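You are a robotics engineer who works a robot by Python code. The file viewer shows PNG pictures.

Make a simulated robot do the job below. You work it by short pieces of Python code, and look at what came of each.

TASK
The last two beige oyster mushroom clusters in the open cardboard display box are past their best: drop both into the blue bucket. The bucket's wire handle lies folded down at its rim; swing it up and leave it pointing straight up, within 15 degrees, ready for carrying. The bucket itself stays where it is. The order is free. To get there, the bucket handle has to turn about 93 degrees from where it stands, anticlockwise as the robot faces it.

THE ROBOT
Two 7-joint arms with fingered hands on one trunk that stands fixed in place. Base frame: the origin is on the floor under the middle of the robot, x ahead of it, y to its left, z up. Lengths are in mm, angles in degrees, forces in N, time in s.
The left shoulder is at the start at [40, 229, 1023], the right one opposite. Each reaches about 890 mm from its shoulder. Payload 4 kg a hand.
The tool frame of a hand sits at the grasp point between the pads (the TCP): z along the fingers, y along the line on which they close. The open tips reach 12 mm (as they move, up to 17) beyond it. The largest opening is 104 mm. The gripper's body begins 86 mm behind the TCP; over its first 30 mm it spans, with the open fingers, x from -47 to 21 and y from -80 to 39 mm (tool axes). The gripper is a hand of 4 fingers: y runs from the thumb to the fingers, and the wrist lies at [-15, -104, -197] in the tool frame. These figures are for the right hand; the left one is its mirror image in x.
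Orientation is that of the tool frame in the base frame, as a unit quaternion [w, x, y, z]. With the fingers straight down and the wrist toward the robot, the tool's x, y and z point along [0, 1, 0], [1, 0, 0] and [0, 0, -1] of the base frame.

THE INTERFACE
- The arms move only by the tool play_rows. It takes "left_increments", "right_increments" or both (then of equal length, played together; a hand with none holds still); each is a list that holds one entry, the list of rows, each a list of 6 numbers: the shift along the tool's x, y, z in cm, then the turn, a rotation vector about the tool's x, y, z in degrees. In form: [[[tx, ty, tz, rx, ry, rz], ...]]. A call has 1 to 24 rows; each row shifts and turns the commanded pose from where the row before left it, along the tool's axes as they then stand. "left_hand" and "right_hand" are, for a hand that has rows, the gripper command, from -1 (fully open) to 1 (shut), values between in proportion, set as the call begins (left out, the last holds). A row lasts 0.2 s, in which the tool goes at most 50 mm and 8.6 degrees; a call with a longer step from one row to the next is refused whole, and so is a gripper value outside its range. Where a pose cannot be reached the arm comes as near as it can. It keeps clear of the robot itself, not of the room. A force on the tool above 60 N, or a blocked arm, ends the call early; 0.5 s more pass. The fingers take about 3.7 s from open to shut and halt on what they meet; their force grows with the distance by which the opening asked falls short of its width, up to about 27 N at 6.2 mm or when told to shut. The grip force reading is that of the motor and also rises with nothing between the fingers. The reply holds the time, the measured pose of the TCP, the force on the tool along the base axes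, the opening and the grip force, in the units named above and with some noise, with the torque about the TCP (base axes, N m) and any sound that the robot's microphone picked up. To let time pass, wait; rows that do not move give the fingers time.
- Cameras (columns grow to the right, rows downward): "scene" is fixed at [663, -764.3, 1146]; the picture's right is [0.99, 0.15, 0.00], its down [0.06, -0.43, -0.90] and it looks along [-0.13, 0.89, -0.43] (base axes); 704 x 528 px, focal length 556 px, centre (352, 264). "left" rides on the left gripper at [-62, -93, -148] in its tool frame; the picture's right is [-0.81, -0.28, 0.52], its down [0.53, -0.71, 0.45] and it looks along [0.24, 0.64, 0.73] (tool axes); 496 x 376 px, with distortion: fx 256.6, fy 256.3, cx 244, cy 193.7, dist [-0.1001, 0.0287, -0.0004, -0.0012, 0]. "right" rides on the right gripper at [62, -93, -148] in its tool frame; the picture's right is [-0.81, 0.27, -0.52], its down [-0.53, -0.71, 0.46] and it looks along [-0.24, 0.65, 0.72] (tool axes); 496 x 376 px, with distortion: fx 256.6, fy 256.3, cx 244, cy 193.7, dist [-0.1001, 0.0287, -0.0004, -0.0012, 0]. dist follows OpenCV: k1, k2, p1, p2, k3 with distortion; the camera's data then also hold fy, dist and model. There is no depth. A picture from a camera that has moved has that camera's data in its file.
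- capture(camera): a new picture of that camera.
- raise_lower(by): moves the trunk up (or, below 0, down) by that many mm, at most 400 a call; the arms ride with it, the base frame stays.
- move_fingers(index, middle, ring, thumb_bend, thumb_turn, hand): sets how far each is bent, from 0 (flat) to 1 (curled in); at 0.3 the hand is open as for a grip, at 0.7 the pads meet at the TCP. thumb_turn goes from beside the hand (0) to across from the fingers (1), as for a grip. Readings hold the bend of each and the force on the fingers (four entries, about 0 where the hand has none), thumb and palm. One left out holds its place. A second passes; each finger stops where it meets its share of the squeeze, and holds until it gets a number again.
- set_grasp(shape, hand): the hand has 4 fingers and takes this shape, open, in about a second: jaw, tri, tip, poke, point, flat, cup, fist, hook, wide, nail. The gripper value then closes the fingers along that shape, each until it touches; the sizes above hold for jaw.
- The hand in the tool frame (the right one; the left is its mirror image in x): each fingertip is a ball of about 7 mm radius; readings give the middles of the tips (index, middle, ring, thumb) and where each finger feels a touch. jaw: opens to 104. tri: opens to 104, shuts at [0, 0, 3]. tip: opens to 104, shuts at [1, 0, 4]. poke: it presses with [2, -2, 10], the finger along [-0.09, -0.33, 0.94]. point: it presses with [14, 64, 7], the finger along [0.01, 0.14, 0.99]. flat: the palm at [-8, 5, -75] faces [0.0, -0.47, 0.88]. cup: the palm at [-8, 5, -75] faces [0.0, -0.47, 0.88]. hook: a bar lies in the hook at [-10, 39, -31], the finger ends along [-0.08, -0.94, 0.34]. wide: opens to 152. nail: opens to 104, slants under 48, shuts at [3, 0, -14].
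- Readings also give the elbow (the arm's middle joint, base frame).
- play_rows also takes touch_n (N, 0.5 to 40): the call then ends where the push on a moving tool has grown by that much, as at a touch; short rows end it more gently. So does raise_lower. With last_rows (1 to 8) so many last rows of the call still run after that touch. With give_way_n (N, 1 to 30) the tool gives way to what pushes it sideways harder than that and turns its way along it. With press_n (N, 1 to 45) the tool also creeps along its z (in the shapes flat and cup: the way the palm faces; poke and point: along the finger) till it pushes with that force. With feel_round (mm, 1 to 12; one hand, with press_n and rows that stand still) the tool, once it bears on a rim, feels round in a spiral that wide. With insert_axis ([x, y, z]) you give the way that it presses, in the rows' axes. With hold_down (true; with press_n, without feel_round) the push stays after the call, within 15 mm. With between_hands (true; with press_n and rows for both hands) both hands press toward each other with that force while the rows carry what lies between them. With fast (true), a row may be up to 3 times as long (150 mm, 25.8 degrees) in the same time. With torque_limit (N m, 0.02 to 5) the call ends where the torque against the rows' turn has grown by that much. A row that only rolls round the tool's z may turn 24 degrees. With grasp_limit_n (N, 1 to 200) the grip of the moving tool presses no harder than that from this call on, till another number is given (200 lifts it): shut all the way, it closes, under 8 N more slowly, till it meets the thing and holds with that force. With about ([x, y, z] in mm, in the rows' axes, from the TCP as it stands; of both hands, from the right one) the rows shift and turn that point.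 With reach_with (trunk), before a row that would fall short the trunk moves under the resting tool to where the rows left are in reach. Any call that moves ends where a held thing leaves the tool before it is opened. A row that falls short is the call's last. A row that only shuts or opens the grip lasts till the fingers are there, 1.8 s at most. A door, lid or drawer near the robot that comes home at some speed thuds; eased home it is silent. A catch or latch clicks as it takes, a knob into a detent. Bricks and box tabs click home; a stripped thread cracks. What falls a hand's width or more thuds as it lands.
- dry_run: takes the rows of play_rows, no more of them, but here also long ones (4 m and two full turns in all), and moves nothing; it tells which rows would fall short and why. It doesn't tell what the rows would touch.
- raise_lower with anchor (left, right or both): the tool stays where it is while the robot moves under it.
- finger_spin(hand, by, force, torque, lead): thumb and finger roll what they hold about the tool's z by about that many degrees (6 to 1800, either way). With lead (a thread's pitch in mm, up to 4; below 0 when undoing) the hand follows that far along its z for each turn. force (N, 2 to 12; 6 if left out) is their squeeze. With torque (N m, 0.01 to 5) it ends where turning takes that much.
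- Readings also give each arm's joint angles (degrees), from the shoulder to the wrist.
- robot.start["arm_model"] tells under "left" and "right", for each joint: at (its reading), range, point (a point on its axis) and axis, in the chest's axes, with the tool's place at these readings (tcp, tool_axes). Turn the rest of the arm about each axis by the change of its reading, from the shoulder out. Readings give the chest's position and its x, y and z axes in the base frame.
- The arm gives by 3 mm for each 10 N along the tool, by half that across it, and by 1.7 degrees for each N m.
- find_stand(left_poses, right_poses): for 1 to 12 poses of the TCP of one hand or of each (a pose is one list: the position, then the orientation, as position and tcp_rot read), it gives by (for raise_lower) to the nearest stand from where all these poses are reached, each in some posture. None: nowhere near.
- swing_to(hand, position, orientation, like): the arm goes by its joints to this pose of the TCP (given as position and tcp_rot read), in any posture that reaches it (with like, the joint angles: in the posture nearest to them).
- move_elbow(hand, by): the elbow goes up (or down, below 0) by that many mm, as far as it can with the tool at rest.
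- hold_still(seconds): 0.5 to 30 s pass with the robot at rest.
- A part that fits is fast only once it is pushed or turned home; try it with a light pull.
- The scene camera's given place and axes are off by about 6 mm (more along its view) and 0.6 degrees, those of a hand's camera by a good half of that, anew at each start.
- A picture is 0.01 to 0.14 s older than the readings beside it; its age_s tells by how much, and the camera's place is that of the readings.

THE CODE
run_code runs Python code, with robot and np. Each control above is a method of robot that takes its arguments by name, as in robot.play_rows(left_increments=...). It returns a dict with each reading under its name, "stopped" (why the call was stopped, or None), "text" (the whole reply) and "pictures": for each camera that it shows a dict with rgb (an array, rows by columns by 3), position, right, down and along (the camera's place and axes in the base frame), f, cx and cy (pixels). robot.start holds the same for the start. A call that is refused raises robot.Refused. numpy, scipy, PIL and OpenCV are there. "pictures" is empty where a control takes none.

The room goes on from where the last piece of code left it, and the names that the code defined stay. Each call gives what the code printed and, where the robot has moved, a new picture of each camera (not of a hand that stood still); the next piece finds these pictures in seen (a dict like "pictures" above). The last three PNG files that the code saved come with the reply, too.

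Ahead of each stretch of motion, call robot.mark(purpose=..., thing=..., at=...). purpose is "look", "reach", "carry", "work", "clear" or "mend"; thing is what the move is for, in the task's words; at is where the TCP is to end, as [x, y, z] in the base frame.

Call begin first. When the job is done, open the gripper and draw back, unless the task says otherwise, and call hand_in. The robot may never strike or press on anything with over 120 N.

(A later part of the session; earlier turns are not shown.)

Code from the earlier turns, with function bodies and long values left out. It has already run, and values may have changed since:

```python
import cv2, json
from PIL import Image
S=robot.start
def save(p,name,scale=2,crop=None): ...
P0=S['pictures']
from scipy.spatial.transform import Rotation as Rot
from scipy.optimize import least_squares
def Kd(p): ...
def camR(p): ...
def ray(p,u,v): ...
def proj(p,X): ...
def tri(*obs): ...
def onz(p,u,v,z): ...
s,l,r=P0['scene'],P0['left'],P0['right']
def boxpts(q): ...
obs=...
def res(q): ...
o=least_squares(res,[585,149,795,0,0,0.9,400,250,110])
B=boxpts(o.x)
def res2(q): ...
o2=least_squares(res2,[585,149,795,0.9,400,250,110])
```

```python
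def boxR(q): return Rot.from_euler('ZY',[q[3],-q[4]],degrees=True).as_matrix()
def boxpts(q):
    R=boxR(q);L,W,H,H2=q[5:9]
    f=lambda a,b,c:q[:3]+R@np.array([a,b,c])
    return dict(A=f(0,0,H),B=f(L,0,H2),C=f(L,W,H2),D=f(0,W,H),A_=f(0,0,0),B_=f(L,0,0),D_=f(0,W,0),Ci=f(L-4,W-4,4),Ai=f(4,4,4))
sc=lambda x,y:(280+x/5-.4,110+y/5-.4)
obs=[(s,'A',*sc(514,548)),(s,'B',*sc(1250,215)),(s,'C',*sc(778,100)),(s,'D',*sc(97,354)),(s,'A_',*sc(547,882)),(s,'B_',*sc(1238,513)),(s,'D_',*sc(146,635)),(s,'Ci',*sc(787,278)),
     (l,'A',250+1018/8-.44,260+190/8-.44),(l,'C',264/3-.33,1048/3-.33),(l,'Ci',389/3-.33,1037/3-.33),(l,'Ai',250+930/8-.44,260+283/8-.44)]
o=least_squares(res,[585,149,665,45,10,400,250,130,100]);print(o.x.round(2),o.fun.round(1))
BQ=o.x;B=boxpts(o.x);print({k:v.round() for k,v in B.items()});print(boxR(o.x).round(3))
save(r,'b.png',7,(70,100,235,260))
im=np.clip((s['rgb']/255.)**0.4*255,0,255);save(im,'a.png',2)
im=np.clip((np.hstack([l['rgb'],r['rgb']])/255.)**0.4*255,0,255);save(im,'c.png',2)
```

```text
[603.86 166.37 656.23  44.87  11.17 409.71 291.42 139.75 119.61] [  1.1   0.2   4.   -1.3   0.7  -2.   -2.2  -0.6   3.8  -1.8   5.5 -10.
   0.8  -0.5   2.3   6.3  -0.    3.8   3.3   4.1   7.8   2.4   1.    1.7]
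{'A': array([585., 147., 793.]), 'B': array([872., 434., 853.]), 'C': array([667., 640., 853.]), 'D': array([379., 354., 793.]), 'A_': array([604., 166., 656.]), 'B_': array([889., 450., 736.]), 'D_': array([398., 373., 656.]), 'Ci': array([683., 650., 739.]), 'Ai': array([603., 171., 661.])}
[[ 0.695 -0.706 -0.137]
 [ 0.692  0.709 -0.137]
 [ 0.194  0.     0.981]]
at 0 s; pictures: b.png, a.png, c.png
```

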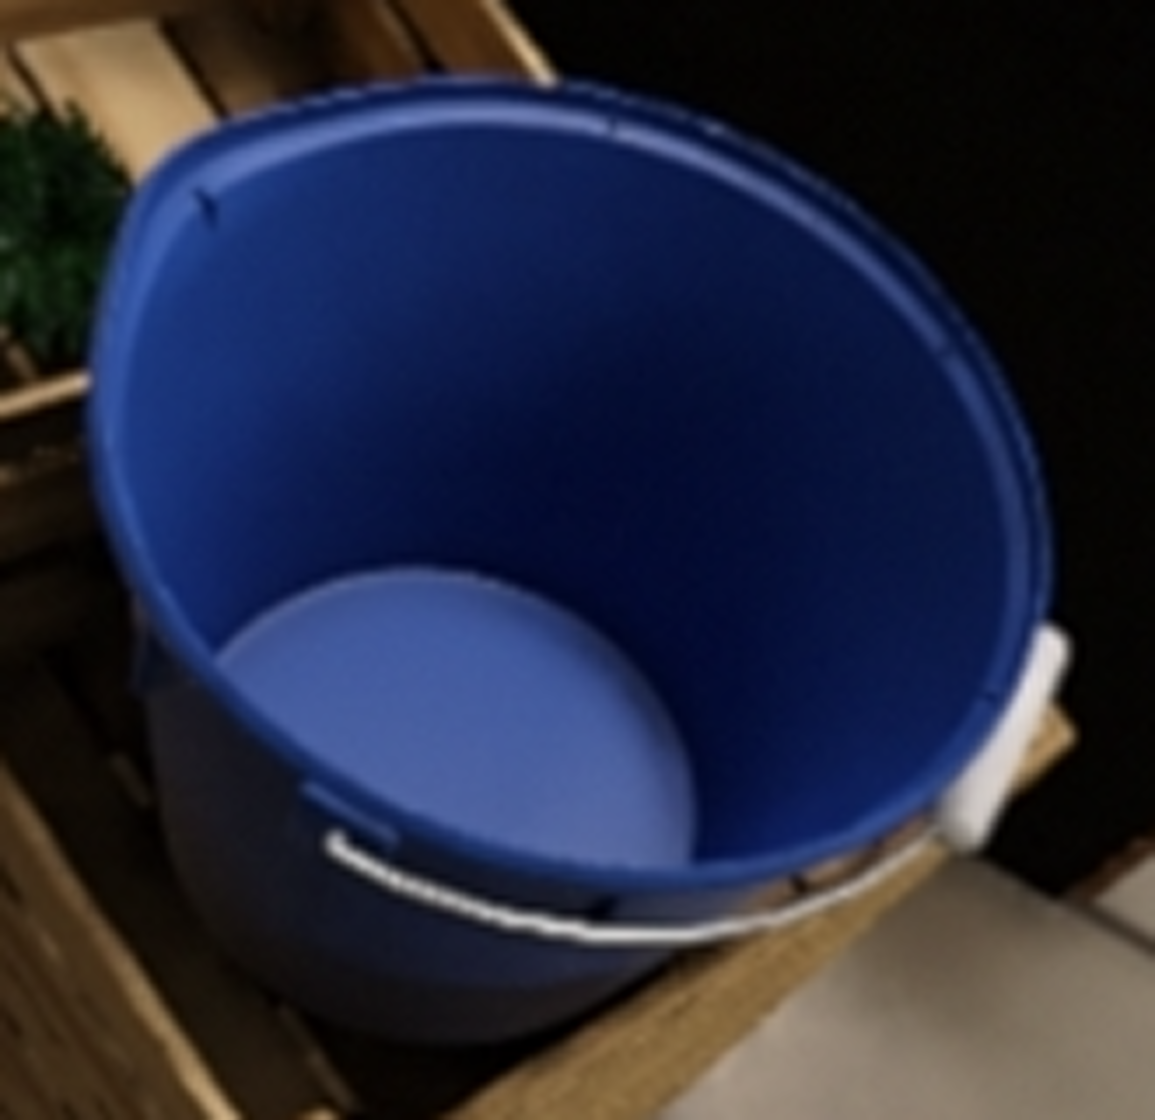

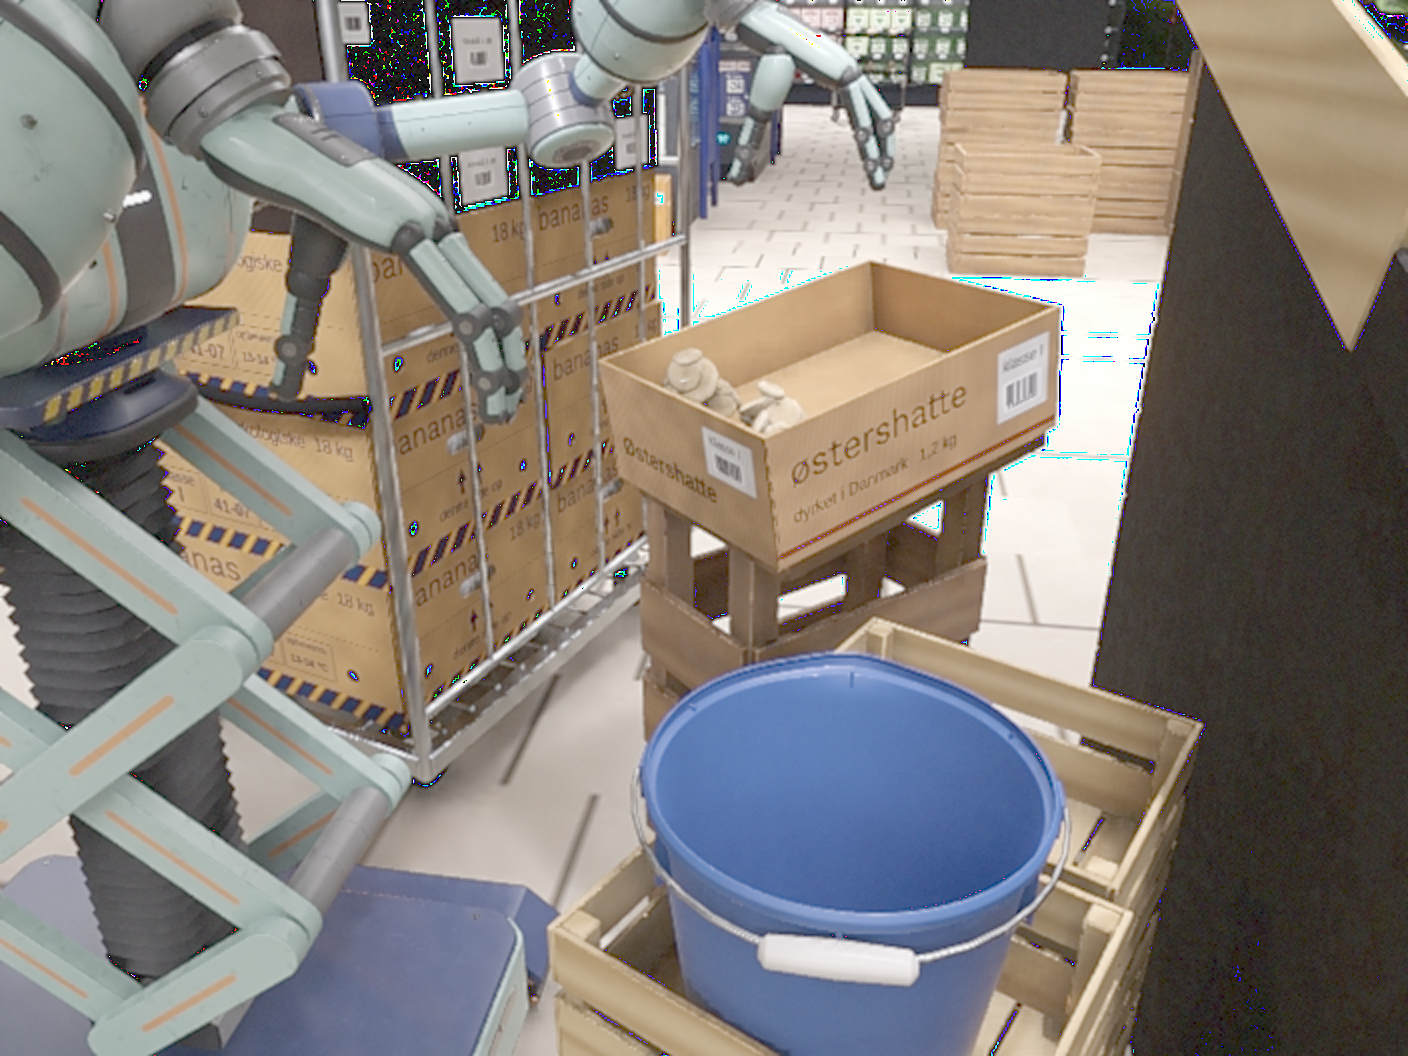

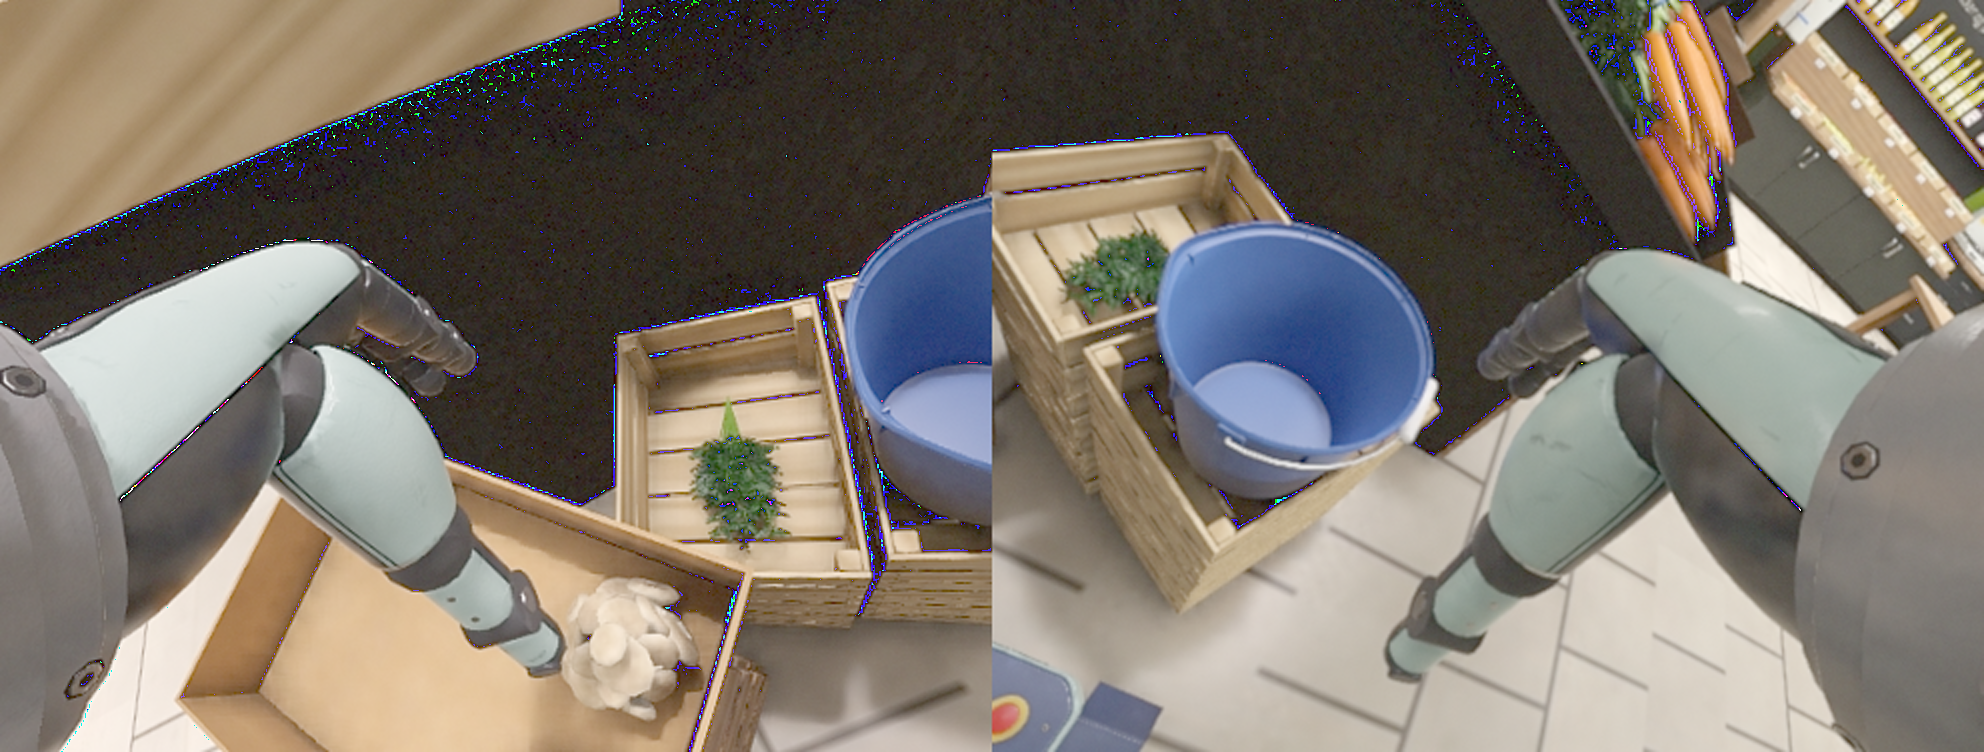

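```python
def Rq(q): return Rot.from_quat([q[1],q[2],q[3],q[0]]).as_matrix()
def qR(R):
    x,y,z,w=Rot.from_matrix(R).as_quat();return [w,x,y,z]
def tips(rd,h): return np.array(rd[h+'_position'])+np.array(rd[h+'_fingertips'])@Rq(rd[h+'_tcp_rot']).T
def overlay(p,pts,name,scale=3,crop=None,lines=(),gamma=1):
    im=p['rgb'];x0=y0=0
    if gamma!=1: im=np.clip((im/255.)**gamma*255,0,255).astype(np.uint8)
    if crop: im=im[crop[1]:crop[3],crop[0]:crop[2]];x0,y0=crop[:2]
    im=cv2.resize(np.ascontiguousarray(im),None,fx=scale,fy=scale,interpolation=cv2.INTER_CUBIC)
    f=lambda X:((proj(p,X)-[x0,y0]+.5)*scale-.5)
    if len(pts):
        for u,v in f(pts): cv2.circle(im,(int(round(u)),int(round(v))),3,(255,0,0),-1)
    for L in lines: cv2.polylines(im,[f(L).round().astype(np.int32)],False,(0,255,0),1)
    Image.fromarray(im).save(name)
overlay(s,np.vstack([tips(S,'left'),tips(S,'right')]+list(B.values())),'a.png',3,(100,40,560,310))
def vdir(p,*segs):
    N=[np.cross(ray(p,*a)[1],ray(p,*b)[1]) for a,b in segs]
    d=np.linalg.svd(np.array(N))[2][-1];return (d*np.sign(d[1])).round(3)
c={k:(u,v) for p,k,u,v in obs if p is s}
print(vdir(s,(c['A'],c['B']),(c['D'],c['C'])),vdir(s,(c['A'],c['B']),(c['A_'],c['B_'])),vdir(s,(c['A'],c['D']),(c['B'],c['C'])),vdir(s,(c['A'],c['D']),(c['A_'],c['D_'])))
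print(vdir(s,(c['A'],c['A_']),(c['B'],c['B_'])),vdir(s,(c['A'],c['A_']),(c['D'],c['D_'])),vdir(s,(c['B'],c['B_']),(c['D'],c['D_'])))
# bucket rim, outer outline
sb=lambda x,y:(300+x/5-.4,310+y/5-.4); rb=lambda x,y:(70+x/7-.43,100+y/7-.43)
print('pivot near',tri((s,*sb(97,368)),(r,*rb(333,843))))
print('mark far',tri((s,*sb(1027,290)),(r,*rb(614,124))))
print('spout',tri((s,*sb(630,140)),(r,*rb(204,200))))
print('pivot far',tri((s,*sb(1167,470)),(r,*rb(815,175))), onz(s,*sb(1167,470),662))
print('grip',tri((s,*sb(400,825)),(r,*rb(958,835))),tri((s,*sb(795,865)),(r,*rb(1052,635))))
```

```text
[0.692 0.708 0.137] [0.688 0.714 0.133] [-0.689  0.725 -0.009] [-0.655  0.755 -0.036]
[ 0.106  0.077 -0.991] [ 0.104  0.087 -0.991] [ 0.107  0.081 -0.991]
pivot near (array([ 525.4, -153.4,  660.5]), [1.4, 1.4])
mark far (array([784.9, -86.6, 667.5]), [0.4, 0.4])
spout (array([670.5, -16. , 661.9]), [0.6, 0.6])
pivot far (array([ 818.4, -149.9,  663.1]), [5.0, 5.0]) [ 814.7 -155.   662. ]
grip (array([ 626.1, -299.5,  656.3]), [0.2, 0.2]) (array([ 713.9, -298.9,  656.1]), [1.2, 1.2])
at 0 s; pictures: a.png
```

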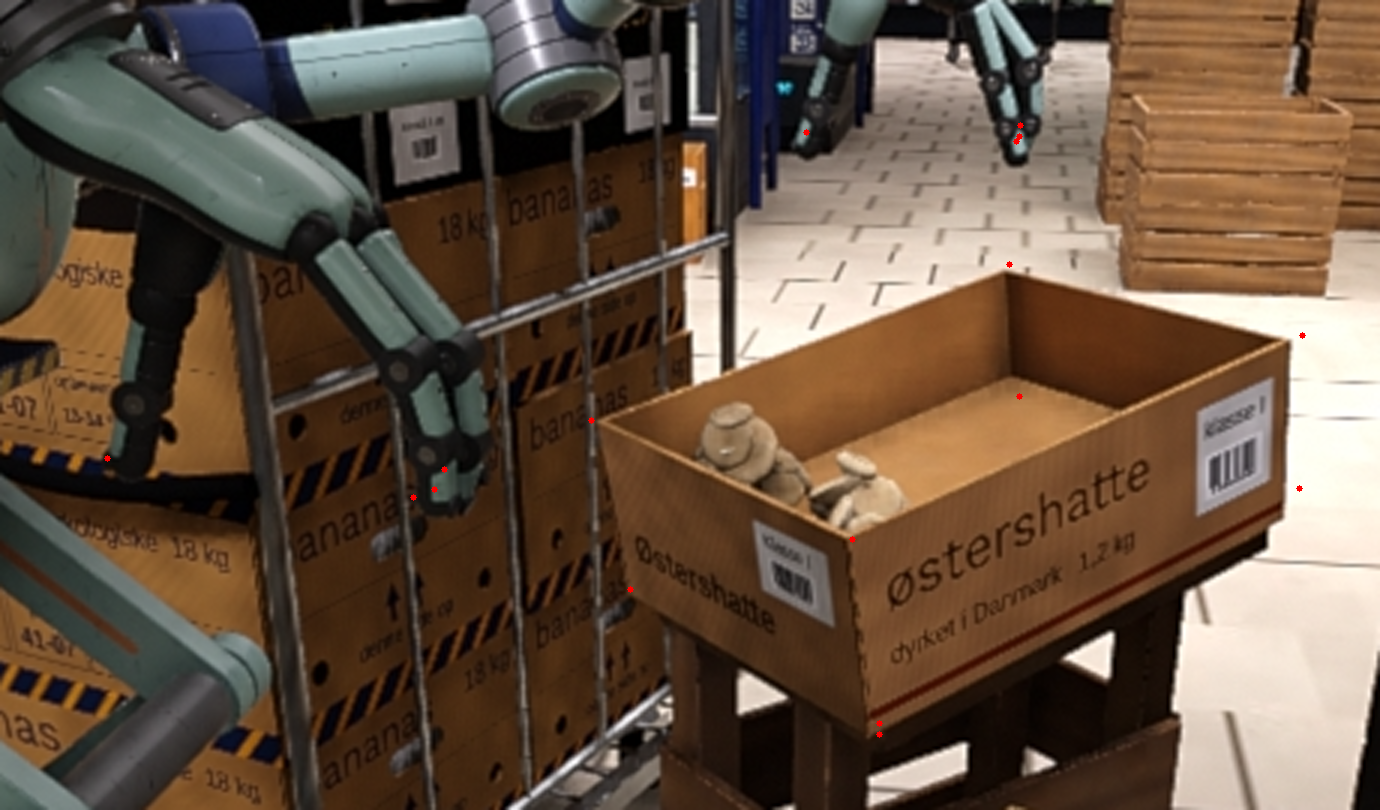

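```python
def corr(p,d):
    q=dict(p);R=camR(p);R2=Rot.from_rotvec(np.radians(d[3:6])).as_matrix()@R
    q['position']=np.array(p['position'])+R.T@d[:3];q['right'],q['down'],q['along']=R2;return q
def boxpts(q):
    R=boxR(q);L,W,H,F=q[5:9]
    f=lambda a,b,c:q[:3]+R@np.array([a,b,c])
    return dict(A=f(0,0,H),B=f(L,0,H),C=f(L,W,H),D=f(0,W,H),A_=f(0,0,0),B_=f(L,0,0),D_=f(0,W,0),Ci=f(L-5,W-5,F),Ai=f(5,5,F))
ov=lambda x,y:(100+x/3-.33,40+y/3-.33)
known=[(tips(S,'right')[3],ov(131,462)),(tips(S,'left')[3],ov(806,147)),(tips(S,'left')[0],ov(1016,154)),(tips(S,'right')[2],ov(438,500))]
pairs=[(sb(97,368),rb(333,843)),(sb(1027,290),rb(614,124)),(sb(630,140),rb(204,200)),(sb(400,825),rb(958,835)),(sb(795,865),rb(1052,635))]
def resj(x):
    q=x[:9];cs,cl,cr=corr(s,x[9:15]),corr(l,x[15:21]),corr(r,x[21:27]);b=boxpts(q);out=[]
    for p,k,u,v in obs: out.append((proj(cs if p is s else cl,b[k])[0]-[u,v])/0.7)
    for X,uv in known: out.append((proj(cs,X)[0]-uv)/1.5)
    Xs=x[27:].reshape(-1,3)
    for X,(a,bb) in zip(Xs,pairs): out+= [proj(cs,X)[0]-a,proj(cr,X)[0]-bb]
    out.append(proj(cl,Xs[2])[0]-[1328/3,615/3]);out.append(proj(cl,Xs[1])[0]-[1290/3,430/3])
    out+=[x[9:15]/[5,5,9,.5,.5,.5],x[15:21]/[3,3,4,.3,.3,.3],x[21:27]/[3,3,4,.3,.3,.3]]
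    return np.concatenate(out)
x0=np.r_[603,166,665,45,8,400,290,130,30,np.zeros(18),np.concatenate([tri((s,*a),(r,*b))[0] for a,b in pairs])]
o=least_squares(resj,x0);np.set_printoptions(suppress=True,linewidth=150)
print(o.x[:9].round(1),o.x[9:27].round(2),o.x[27:].reshape(-1,3).round(1),o.fun.round(1),sep='\n')
BQ=o.x[:9];CS,CL,CR=o.x[9:15],o.x[15:21],o.x[21:27];B=boxpts(BQ);print({k:v.round() for k,v in B.items()})
cs,cl,cr=corr(s,CS),corr(l,CL),corr(r,CR)
RB=boxR(BQ);tobox=lambda X:(np.array(X)-BQ[:3])@RB; frombox=lambda X:np.array(X)@RB.T+BQ[:3]
t=tri((cs,290+765/8,120+598/8),(cl,250+433/8,260+497/8));print(t,tobox(t[0]))
def onbox(p,u,v,h):
    o_,r_=ray(p,u,v);ob=tobox(o_);rb_=r_@RB;return (ob+rb_*(h-ob[2])/rb_[2]).round(1)
for x,y in [(715,305),(790,560),(620,795),(400,755),(250,590),(275,400),(320,298),(440,235),(560,232)]:
    print(onbox(cl,250+x/8,260+y/8,BQ[8]+35))
print('top2',onbox(cs,290+430/8,120+465/8,tobox(t[0])[2]))
```

```text
[598.5 161.7 660.1  44.1   9.3 400.3 286.8 139.9  45.8]
[ -6.96   1.63 -12.62  -0.27  -0.37   0.38   1.01   3.64  -0.64   0.03  -0.37   0.07   2.27  -0.02   1.57   0.    -0.25  -0.07]
[[ 526.  -158.1  664.1]
 [ 786.6  -90.6  671.1]
 [ 670.7  -23.5  668.6]
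 [ 626.5 -304.3  657.9]
 [ 715.5 -303.2  658.1]]
[-0.1  0.5  0.4  0.  -0.3 -1.2 -0.3 -0.1  0.4 -1.3  0.1  0.2  0.7  1.  -0.5  0.5 -2.1  1.7 -0.   0.  -0.1 -0.1  2.9 -1.8 -0.1 -0.2  0.9 -0.3  0.1
  0.5 -1.2  0.4 -0.1  0.1  0.  -0.1 -0.1  0.2 -0.2 -0.5 -0.3 -0.2  0.7  0.2  0.3 -0.2 -0.   0.8 -0.1  0.1  0.  -0.3 -0.4  0.3  0.2 -0.1 -1.4  0.3
 -1.4 -0.5 -0.7  0.8  0.3  1.2 -0.2  0.1 -1.2  0.2  0.8 -0.   0.4  0.  -0.8 -0.2]
{'A': array([582., 146., 798.]), 'B': array([866., 421., 863.]), 'C': array([666., 627., 863.]), 'D': array([383., 352., 798.]), 'A_': array([598., 162., 660.]), 'B_': array([882., 437., 725.]), 'D_': array([399., 368., 660.]), 'Ci': array([677., 630., 769.]), 'Ai': array([593., 164., 706.])}
(array([577.7, 248.1, 810.4]), [0.9, 0.9]) [ 68.91117394  76.47111616 140.99218451]
[40.9 29.  80.8]
[15.8 66.  80.8]
[ 30.7 114.5  80.8]
[ 68.3 125.6  80.8]
[104.5 111.5  80.8]
[112.8  77.4  80.8]
[111.4  56.   80.8]
[93.3 35.7 80.8]
[71.8 26.7 80.8]
top2 [ 67.4 213.1 141. ]
at 0 s; pictures: none, as the robot has not moved
```

```python
print('wood corner',tri((cs,1352/2,350/2),(cl,929/3,20/3)))
print('cage wheel',onz(cs,440/2,788/2,0),'post foot',onz(cs,425/2,778/2,110),onz(cs,425/2,778/2,150),'rail',onz(cs,640/2,560/2,130),onz(cs,330/2,740/2,130))
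print('black base',onz(cr,672/3,686/3,0),onz(cl,875/3,757/3,0),onz(cs,1092/2,685/2,0))
print('crate2',tri((cs,1201/2,724/2),(cl,1222/3,448/3)),tri((cs,877/2,620/2),(cl,928/3,503/3)))
rim_s=[sb(*p) for p in [(108,400),(125,490),(170,570),(280,660),(430,725),(600,762),(760,768),(930,738),(1060,660),(1130,560),(1153,470),(1125,350),(1060,265),(960,195),(125,310),(190,218),(300,152)]]
rim_r=[rb(*p) for p in [(92,470),(135,595),(230,722),(450,850),(560,880),(700,888),(850,855),(950,780),(1025,670),(1052,560),(1030,440),(950,305),(850,205),(720,120),(580,80)]]
def rr(x):
    out=[]
    for p,L in ((cs,rim_s),(cr,rim_r)):
        for u,v in L:
            o_,d=ray(p,u,v);t=np.linspace(450,1000,2200);X=o_+t[:,None]*d
            X0=o_+d*(x[2]-o_[2])/d[2]
            dd=np.hypot(np.hypot(X[:,0]-x[0],X[:,1]-x[1])-x[3],X[:,2]-x[2]).min()*np.sign(np.hypot(*(X0[:2]-x[:2]))-x[3])
            out.append(dd-3)
    return np.array(out)
o=least_squares(rr,[671,-157,678,133],diff_step=1e-3);print(o.x.round(1),o.fun.round(1));RIM=o.x
bot=[rb(*p) for p in [(225,655),(300,595),(420,568),(550,603),(650,695),(695,820)]]
for z in (420,440,460): print(z,[round(float(np.hypot(*(onz(cr,u,v,z)[:2]-RIM[:2])))) for u,v in bot])
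AM=S['arm_model']
def fk(h,q,chest=None,full=False):
    m=AM[h];R=np.eye(3);t=np.zeros(3);pts=[]
    for a,p_,q0,qq in zip(m['axis'],m['point'],m['at'],q):
        p_=np.array(p_);pts.append(R@p_+t)
        Rj=Rot.from_rotvec(np.array(a)/np.linalg.norm(a)*np.radians(qq-q0)).as_matrix()
        t=t+R@(p_-Rj@p_);R=R@Rj
    cp=np.array(S['chest position']) if chest is None else np.array(chest);CA=np.array(S['chest axes']).T
    P=cp+CA@(R@np.array(m['tcp'])+t);Rt=CA@R@np.array(m['tool_axes']).T
    return (P,Rt,np.array([cp+CA@p for p in pts])) if full else (P,Rt)
print(fk('left',S['left_joint angles'],full=True))
```

```text
wood corner (array([978.1, -17.5, 946.3]), [0.5, 0.5])
cage wheel [ 42.2 584.7   0. ] post foot [ 71.2 473.  110. ] [ 93.8 424.9 150. ] rail [ 254.9 1177.8  130. ] [-92.9 514.  130. ]
black base [1051.1 -554.8    0. ] [1040.7  408.6    0. ] [1135.7 1058.4    0. ]
crate2 (array([875.7, -69.2, 653.3]), [54.2, 54.2]) (array([758.2, 107.2, 712.8]), [88.7, 88.7])
[ 671.5 -157.1  677.2  137.3] [-0.7  0.6  2.   1.1 -0.2 -0.6 -0.   1.  -0.4 -2.2 -1.3  0.8  1.7  0.9 -1.  -0.5 -1.4 -0.5  0.3  1.1 -0.5 -0.3  0.   1.1 -1.1 -0.9  1.3  0.8 -0.9
 -0.7  1.5  0.3]
420 [99, 101, 102, 101, 99, 102]
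440 [95, 93, 91, 88, 88, 97]
460 [93, 87, 80, 76, 79, 92]
(array([ 591.92776469,  205.80262553, 1023.14454734]), array([[-0.00028864,  0.99995967,  0.01257741],
       [ 1.0000012 ,  0.00021704,  0.00067037],
       [ 0.00069264,  0.01257629, -0.99996003]]), array([[  39.70691   ,  158.4       , 1023.24497   ],
       [  39.70691   ,  229.4       , 1023.24497   ],
       [ 118.67936409,  295.97241566, 1026.37244232],
       [ 319.16560696,  431.30216527, 1050.05033766],
       [ 389.17324641,  375.74636024, 1105.99649249],
       [ 485.01858418,  220.71794647, 1219.11829296],
       [ 518.623589  ,  220.66324354, 1175.55333963]]))
at 0 s; pictures: none, as the robot has not moved
```

```python
from scipy.spatial.transform import Slerp
from scipy.interpolate import CubicSpline, PchipInterpolator
last=dict(S)
def pose(h): return np.array(last[h+'_position'],float),Rq(last[h+'_tcp_rot'])
def frame(y,z):
    z=np.array(z,float);z/=np.linalg.norm(z);y=np.array(y,float);y=y-z*(y@z);y/=np.linalg.norm(y);return np.array([np.cross(y,z),y,z]).T
def path(start,ways,step=40,dang=7,ease=True,nmin=2):
    W=[start]+list(ways);Ps=np.array([w[0] for w in W],float);Rs=Rot.from_matrix([w[1] for w in W])
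    c=[max(np.linalg.norm(Ps[i+1]-Ps[i])/step,np.degrees((Rs[i].inv()*Rs[i+1]).magnitude())/dang,1e-3) for i in range(len(W)-1)]
    T=np.r_[0,np.cumsum(c)];f=PchipInterpolator(T,Ps);sl=Slerp(T,Rs)
    n=max(nmin,int(np.ceil(T[-1]+(1 if ease else 0))))
    while True:
        w=np.ones(n)
        if ease and n>2: w[0]=w[-1]=.5
        t=np.clip(np.cumsum(w)/w.sum()*T[-1],0,T[-1]);out=[(f(x),sl(x).as_matrix()) for x in t]
        rw=np.array(torows(start,out))
        if np.linalg.norm(rw[:,:3],axis=1).max()<4.9 and np.linalg.norm(rw[:,3:],axis=1).max()<8.4: return out
        n+=1
def torows(start,poses):
    P,R=start;rows=[]
    for P2,R2 in poses:
        rows.append([float(v) for v in np.r_[R.T@(P2-P)/10,np.degrees(Rot.from_matrix(R.T@R2).as_rotvec())]]);P,R=P2,R2
    return rows
def upd(o,h=None):
    last.update({k:v for k,v in o.items()})
    print(o['text'] if h is None else '\n'.join(x for x in o['text'].split('\n') if not x.startswith({'left':'right_','right':'left_'}[h])))
    return o
def play(h,rows,grip=None,**kw):
    a={h+'_increments':[rows]}
    if grip is not None:a[h+'_hand']=grip
    return upd(robot.play_rows(**a,**kw),h)
def dry(h,rows): 
    o=robot.dry_run(**{h+'_increments':[rows]});print(o['text']);return o
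OFF={h:np.array(S[h+'_position'])-fk(h,S[h+'_joint angles'])[0] for h in('left','right')}
def ik(h,P,R,q0,chest=None,elbz=None):
    rg=np.array(AM[h]['range']);q0=np.clip(q0,rg[:,0]+1.1,rg[:,1]-1.1)
    def f(q):
        p,Rr,pts=fk(h,q,chest,True)
        return np.r_[p+OFF[h]-P,np.degrees(Rot.from_matrix(Rr@R.T).as_rotvec())*4,(q-q0)*0.02,0 if elbz is None else (pts[3][2]-elbz)*.2]
    o=least_squares(f,q0,bounds=(rg[:,0]+1,rg[:,1]-1));return o.x,np.linalg.norm(o.fun[:6]),fk(h,o.x,chest,True)[2]
def sim(h,poses,q=None,chest=None,every=4):
    q=np.array(last[h+'_joint angles']) if q is None else q
    chest=last['chest position'] if chest is None else chest
    for i,(P,R) in enumerate(poses):
        q,e,pts=ik(h,P,R,q,chest)
        if i%every==every-1 or i==len(poses)-1: print(i,P.round(),q.round(),round(e,1),'elb',pts[3].round(),'wr',pts[5].round())
    return q
R1=frame(RB@[1,1,0],-RB[:,2]);H1=frombox([69,76,195]);G1=frombox([71,76,80])
pp=path(pose('left'),[(H1,R1)]);print(len(pp));q=sim('left',pp)
p2=path((H1,R1),[(G1,R1)]);q=sim('left',p2,q)
o=dry('left',torows(pose('left'),pp+p2));print(o.keys())
```

```text
14
3 [598. 216. 975.] [  90.   39.  -64.  103.   54. -108.   72.] 0.0 elb [ 323.  427. 1035.] wr [ 472.  184. 1174.]
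7 [587. 227. 928.] [  97.   38.  -83.  104.   57. -114.  106.] 0.0 elb [ 326.  418. 1064.] wr [ 477.  146. 1122.]
11 [576. 238. 881.] [ 106.   32. -104.   98.   71. -114.  139.] 0.0 elb [ 337.  387. 1103.] wr [ 504.  120. 1071.]
13 [572. 242. 864.] [ 107.   30. -109.   95.   77. -114.  149.] 0.0 elb [ 343.  374. 1106.] wr [ 518.  116. 1052.]
3 [587. 256. 751.] [  97.   28. -114.   90.   69. -105.  152.] 0.0 elb [ 355.  369. 1048.] wr [533. 130. 939.]
every row is in reach
left fingertips at the last pose, as now bent (base frame): [[590.0, 314.0, 755.0], [574.0, 315.0, 752.0], [556.0, 316.0, 754.0], [583.0, 197.0, 742.0]]
dict_keys(['stopped', 'text', 'every row is in reach', 'left fingertips at the last pose, as now bent (base frame)', 'pictures'])
at 0 s; pictures: scene
```

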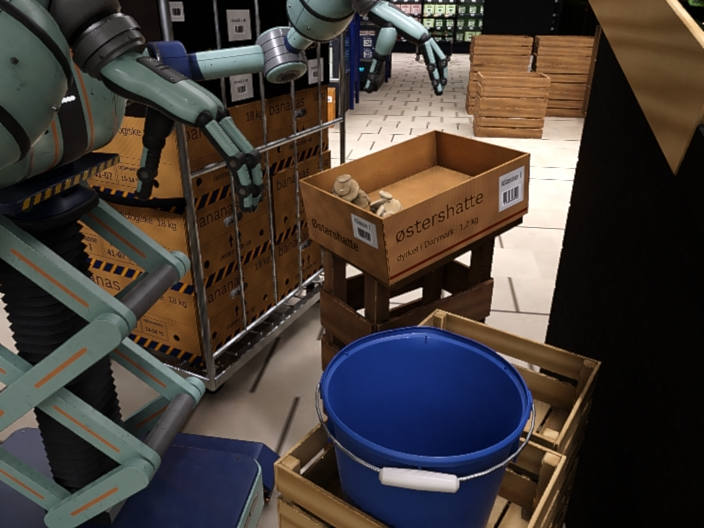

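```python
robot.mark(purpose="reach",thing="first oyster mushroom cluster",at=[float(v) for v in G1.round()])
upd(robot.set_grasp(shape='wide',hand='left'),'left')
H1=frombox([73,77,185])
pp=path(pose('left'),[(H1,R1)],dang=7.5)
o=play('left',torows(pose('left'),pp),grip=-0.66)
P1={k:robot.capture(camera=k)['pictures'][k] for k in('left','scene')};S1=dict(last)
save(P1['left'],'a.png',3);save(P1['scene'],'b.png',5,(270,50,490,270))
```

```text
clock: 0.9
left_position: [606.6, 205.9, 1015.7]
left_tcp_rot: [-0.001, 0.706, 0.708, 0.0]
left_contact_force: [0.1, 0.1, -0.3]
left_wrist_torque: [0.04, 0.02, 0.02]
left_gripper_width: 149.8
left_grip_force: 0.1
left_shape: wide
left_bend: [0.15, 0.18, 0.16, 0.0, 1.0]
left_finger forces: [0.0, 0.0, 0.1, 0.0, 0.0, 0.1]
left_fingertips: [[-6.3, 81.7, -14.1], [11.0, 80.6, -10.3], [27.9, 79.9, -12.9], [1.0, -82.9, -13.4]]
left_joint angles: [92.3, 40.1, -59.2, 96.3, 64.2, -98.4, 47.0]
left_elbow: [316.5, 429.5, 1045.9]
trunk travel left (down, up): [-228.0, 279.0]
chest position: [13.6, 0.5, 1022.9]
chest axes: [[0.9999, 0.0, -0.0136], [0.0, 1.0, 0.0], [0.0136, 0.0, 0.9999]]
clock: 4.5
left_position: [572.5, 245.6, 853.4]
left_tcp_rot: [0.059, 0.01, 0.996, 0.059]
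left_contact_force: [-0.4, -0.7, -0.7]
left_wrist_torque: [-0.02, 0.0, 0.0]
left_gripper_width: 126.9
left_grip_force: 0.0
left_shape: wide
left_bend: [0.25, 0.24, 0.23, 0.0, 1.0]
left_finger forces: [0.0, 0.0, 0.0, 0.0, 0.0, 0.0]
left_fingertips: [[-6.5, 69.0, -4.1], [11.3, 69.6, -2.2], [27.9, 70.5, -6.1], [0.2, -70.5, -4.5]]
left_joint angles: [102.5, 30.9, -104.2, 94.7, 71.8, -116.4, 148.6]
left_elbow: [342.8, 379.5, 1082.5]
left joints allow a turn about the tool's z of: [300.0, -30.0]
trunk travel left (down, up): [-228.0, 279.0]
chest position: [14.3, 1.1, 1021.9]
chest axes: [[0.9999, 0.0, -0.0136], [0.0, 1.0, 0.0], [0.0136, 0.0, 0.9999]]
at 4 s; pictures: scene, left, a.png, b.png
```

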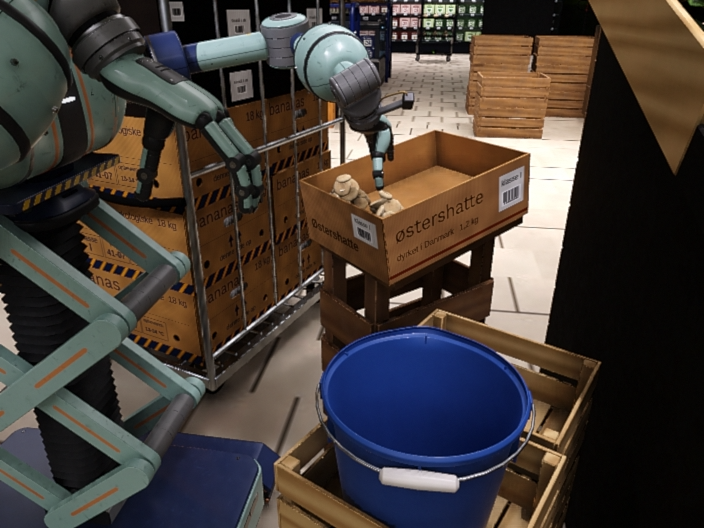

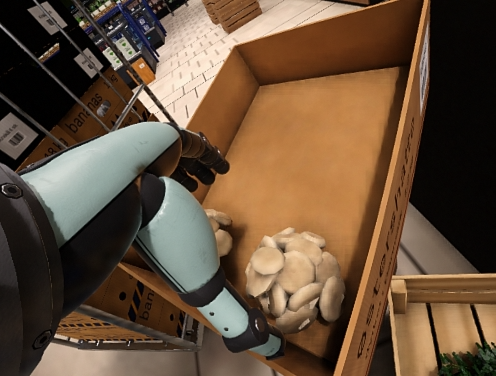

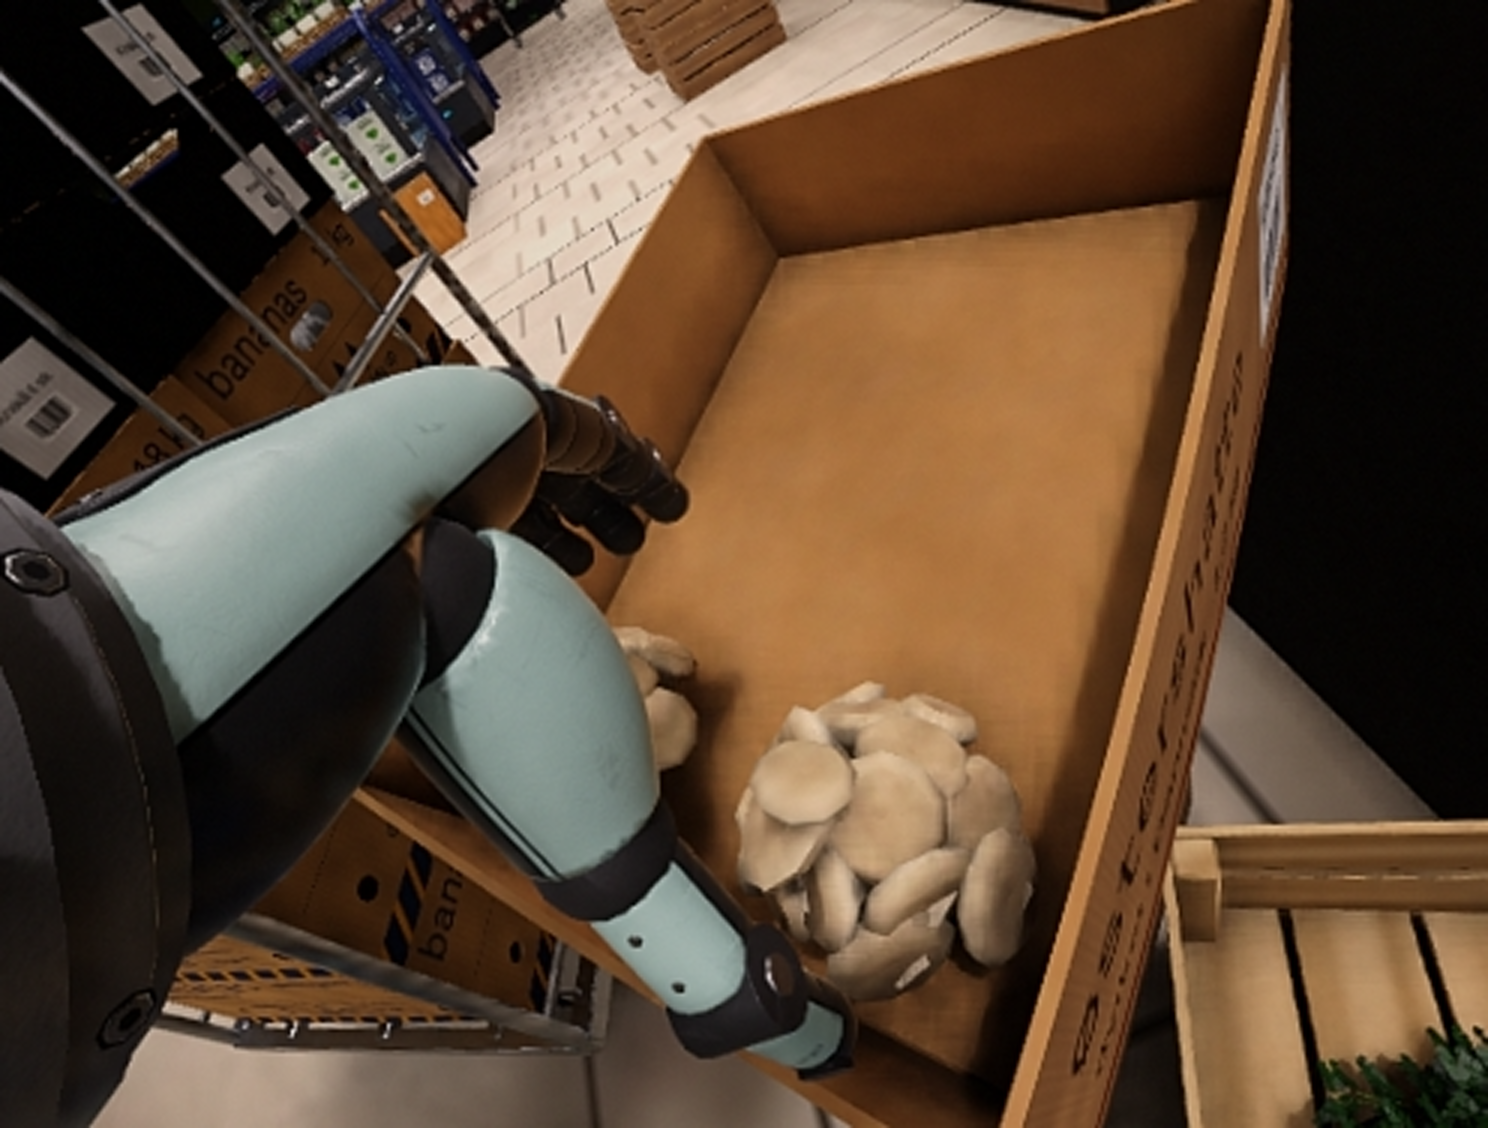

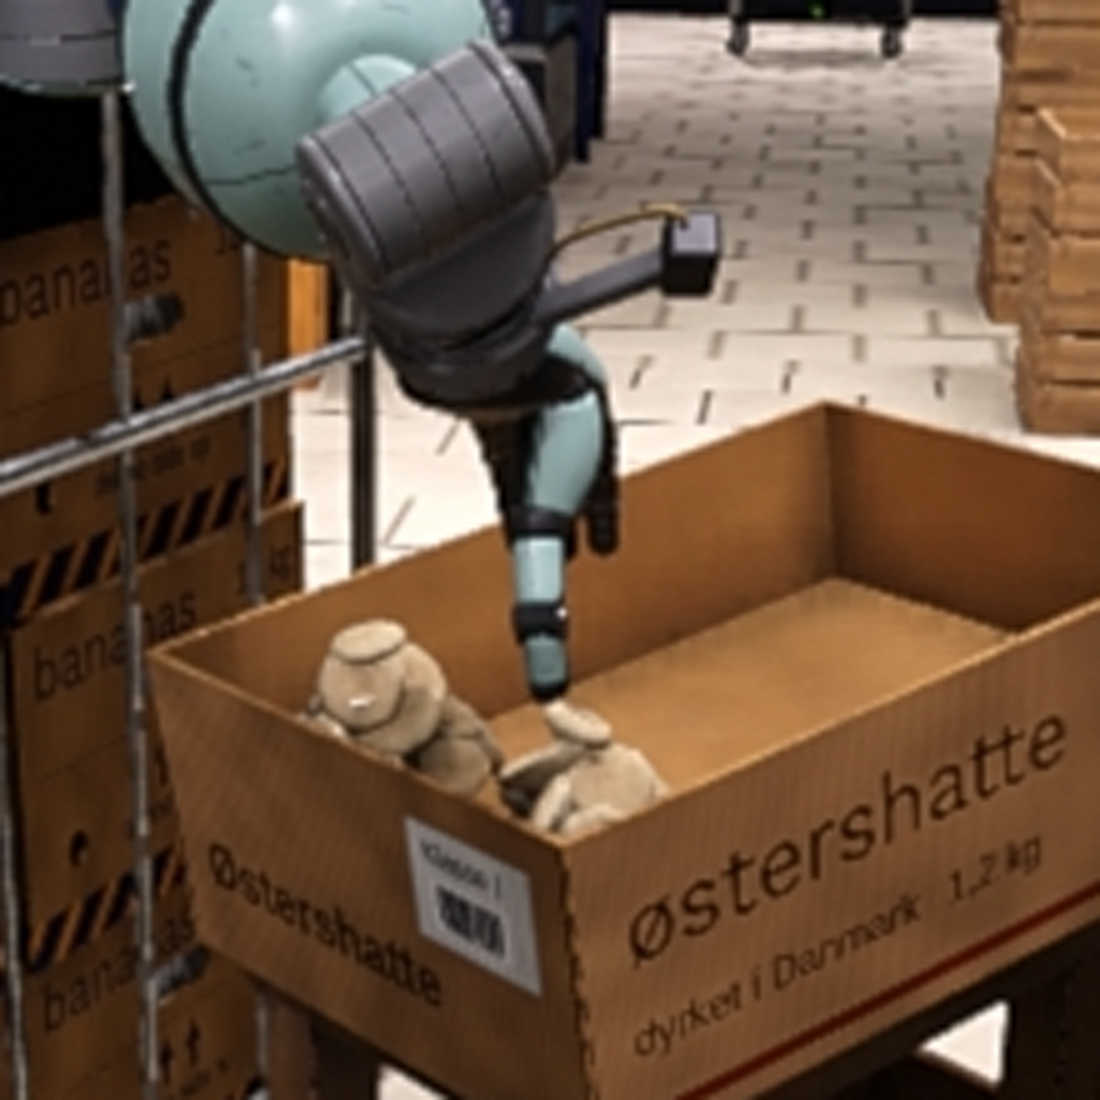

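```python
l1=P1['left'];t3=lambda x,y:(x/3-.33,y/3-.33)
obs1=[('C',t3(705,136)),('Ci',t3(779,257)),('Ai',t3(990,1100))]
def lined(p,X,Y,uv):
    o_,d=ray(p,*uv);n=np.cross(X-o_,Y-o_);return np.array([d@n/np.linalg.norm(n)*256])
known2=known+[(tips(S1,'left')[3],(270+547/5-.4,50+678/5-.4))]
def resj(x):
    q=x[:9];cs,cl,cr=corr(s,x[9:15]),corr(l,x[15:21]),corr(r,x[21:27]);b=boxpts(q);out=[];c1=corr(l1,x[15:21])
    for p,k,u,v in obs: out.append((proj(cs if p is s else cl,b[k])[0]-[u,v])/(0.7 if k!='Ai' else 2))
    for k,uv in obs1: out.append((proj(c1,b[k])[0]-uv)/(0.7 if k!='Ai' else 3))
    out+=[lined(c1,b['A'],b['B'],t3(1028,1120)),lined(c1,b['A'],b['B'],t3(1283,10)),lined(c1,b['A'],b['D'],t3(358,795)),lined(c1,b['A'],b['D'],t3(868,1125)),lined(c1,b['A_'],b['B_'],t3(1108,1120)),lined(c1,b['A_'],b['B_'],t3(1287,260))]
    for X,uv in known2: out.append((proj(cs,X)[0]-uv)/1.5)
    Xs=x[27:].reshape(-1,3)
    for X,(a,bb) in zip(Xs,pairs): out+= [proj(cs,X)[0]-a,proj(cr,X)[0]-bb]
    out.append(proj(cl,Xs[2])[0]-[1328/3,615/3]);out.append(proj(cl,Xs[1])[0]-[1290/3,430/3])
    out+=[x[9:15]/[5,5,9,.5,.5,.5],x[15:21]/[3,3,4,.3,.3,.3],x[21:27]/[3,3,4,.3,.3,.3]]
    return np.concatenate(out)
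o=least_squares(resj,x0,loss='soft_l1');print(o.x[:9].round(1),o.x[9:27].round(2),o.x[27:].reshape(-1,3).round(1),o.fun.round(1),sep='\n')
BQ=o.x[:9];CS,CL,CR=o.x[9:15],o.x[15:21],o.x[21:27];B=boxpts(BQ);RB=boxR(BQ);print({k:v.round() for k,v in B.items()})
cs,cl,cr,c1=corr(s,CS),corr(l,CL),corr(r,CR),corr(l1,CL)
l8=lambda x,y:(250+x/8-.44,260+y/8-.44)
for n,a,b in [('top',(433,497),(802,781)),('cap2',(490,385),(885,812)),('cap right',(615,283),(997,893)),('cap right end',(712,305),(995,962)),('cap thin',(612,375),(915,886)),('white spot',(738,440),(913,970)),('front cap',(630,510),(833,900)),('backcap',(305,350),(940,715)),('c',(465,270),(985,800))]:
    t=tri((cl,*l8(*a)),(c1,*t3(*b)));print(n,t,tobox(t[0]).round())
print('cage rail end',tri((cs,684/2,238/2),(c1,*t3(428,257))),'label',tri((cs,483/2,175/2),(c1,*t3(48,410))),tri((cs,478/2,52/2),(c1,*t3(143,52))))
print('tips box',tobox(tips(last,'left')).round())
save(l1,'a.png',7,(190,195,380,376))
```

```text
[597.5 159.  661.7  44.1   9.1 399.  287.5 139.2  47.5]
[ -5.57   2.68 -13.3   -0.32  -0.24   0.19   2.96   3.66   1.54   0.21  -0.33  -0.05   1.57   0.44   1.29   0.05  -0.19  -0.03]
[[ 524.8 -157.5  663. ]
 [ 785.9  -89.5  669. ]
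 [ 669.8  -22.7  667. ]
 [ 625.5 -303.9  656.3]
 [ 714.8 -302.8  656.3]]
[-0.1  0.1  0.5  0.2 -0.5 -0.7 -0.3 -0.1  0.5 -1.7  0.4  0.4  0.7  0.7 -0.7 -0.1 -0.   0.3  0.4  0.2 -0.4 -0.   1.7 -1.1 -0.1  0.   1.4  0.   8.3
  2.9  0.2  0.2 -0.  -0.1  0.9  0.2  0.   0.   0.8 -0.3  0.1  0.2 -1.3  0.3 -0.2  0.8 -0.1  0.1  0.  -0.1 -0.1  0.3 -0.3 -0.3 -0.2 -0.2  0.8  0.2
  0.3 -0.2 -0.   0.8 -0.1  0.1  0.  -0.3 -0.3  0.3  0.  -0.3 -1.1  0.5 -1.5 -0.6 -0.5  0.4  1.   1.2  0.4  0.7 -1.1 -0.2  0.5  0.1  0.3  0.2 -0.6
 -0.1]
{'A': array([582., 144., 799.]), 'B': array([865., 418., 862.]), 'C': array([665., 624., 862.]), 'D': array([382., 350., 799.]), 'A_': array([598., 159., 662.]), 'B_': array([881., 433., 725.]), 'D_': array([398., 366., 662.]), 'Ci': array([675., 627., 771.]), 'Ai': array([592., 161., 709.])}
top (array([576.1, 246.2, 811.9]), [0.8, 0.8]) [ 68.  78. 141.]
cap2 (array([591.5, 234.4, 796.7]), [0.3, 0.3]) [ 69.  58. 126.]
cap right (array([607. , 214.9, 757.2]), [0.2, 0.2]) [60. 34. 87.]
cap right end (array([597.5, 201.1, 748.2]), [0.7, 0.7]) [43. 30. 81.]
cap thin (array([588.4, 218.6, 779.1]), [0.2, 0.2]) [ 53.  49. 110.]
white spot (array([574.4, 207.7, 751. ]), [0.6, 0.6]) [31. 51. 85.]
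front cap (array([566.5, 223.7, 784.5]), [0.7, 0.7]) [ 42.  68. 118.]
backcap (array([618. , 272.1, 767.5]), [0.8, 0.8]) [109.  67.  90.]
c (array([617.2, 236.1, 771.9]), [0.3, 0.3]) [84. 42. 98.]
cage rail end (array([ 338.8, 1198.3,  769.5]), [0.7, 0.7]) label (array([125.6, 769.4, 930.8]), [2.1, 2.1]) (array([ 130.9, 1139.8, 1085.2]), [119.6, 119.6])
tips box [[125. 124. 187.]
 [113. 137. 185.]
 [102. 149. 189.]
 [ 22.  30. 187.]]
at 4 s; pictures: a.png
```

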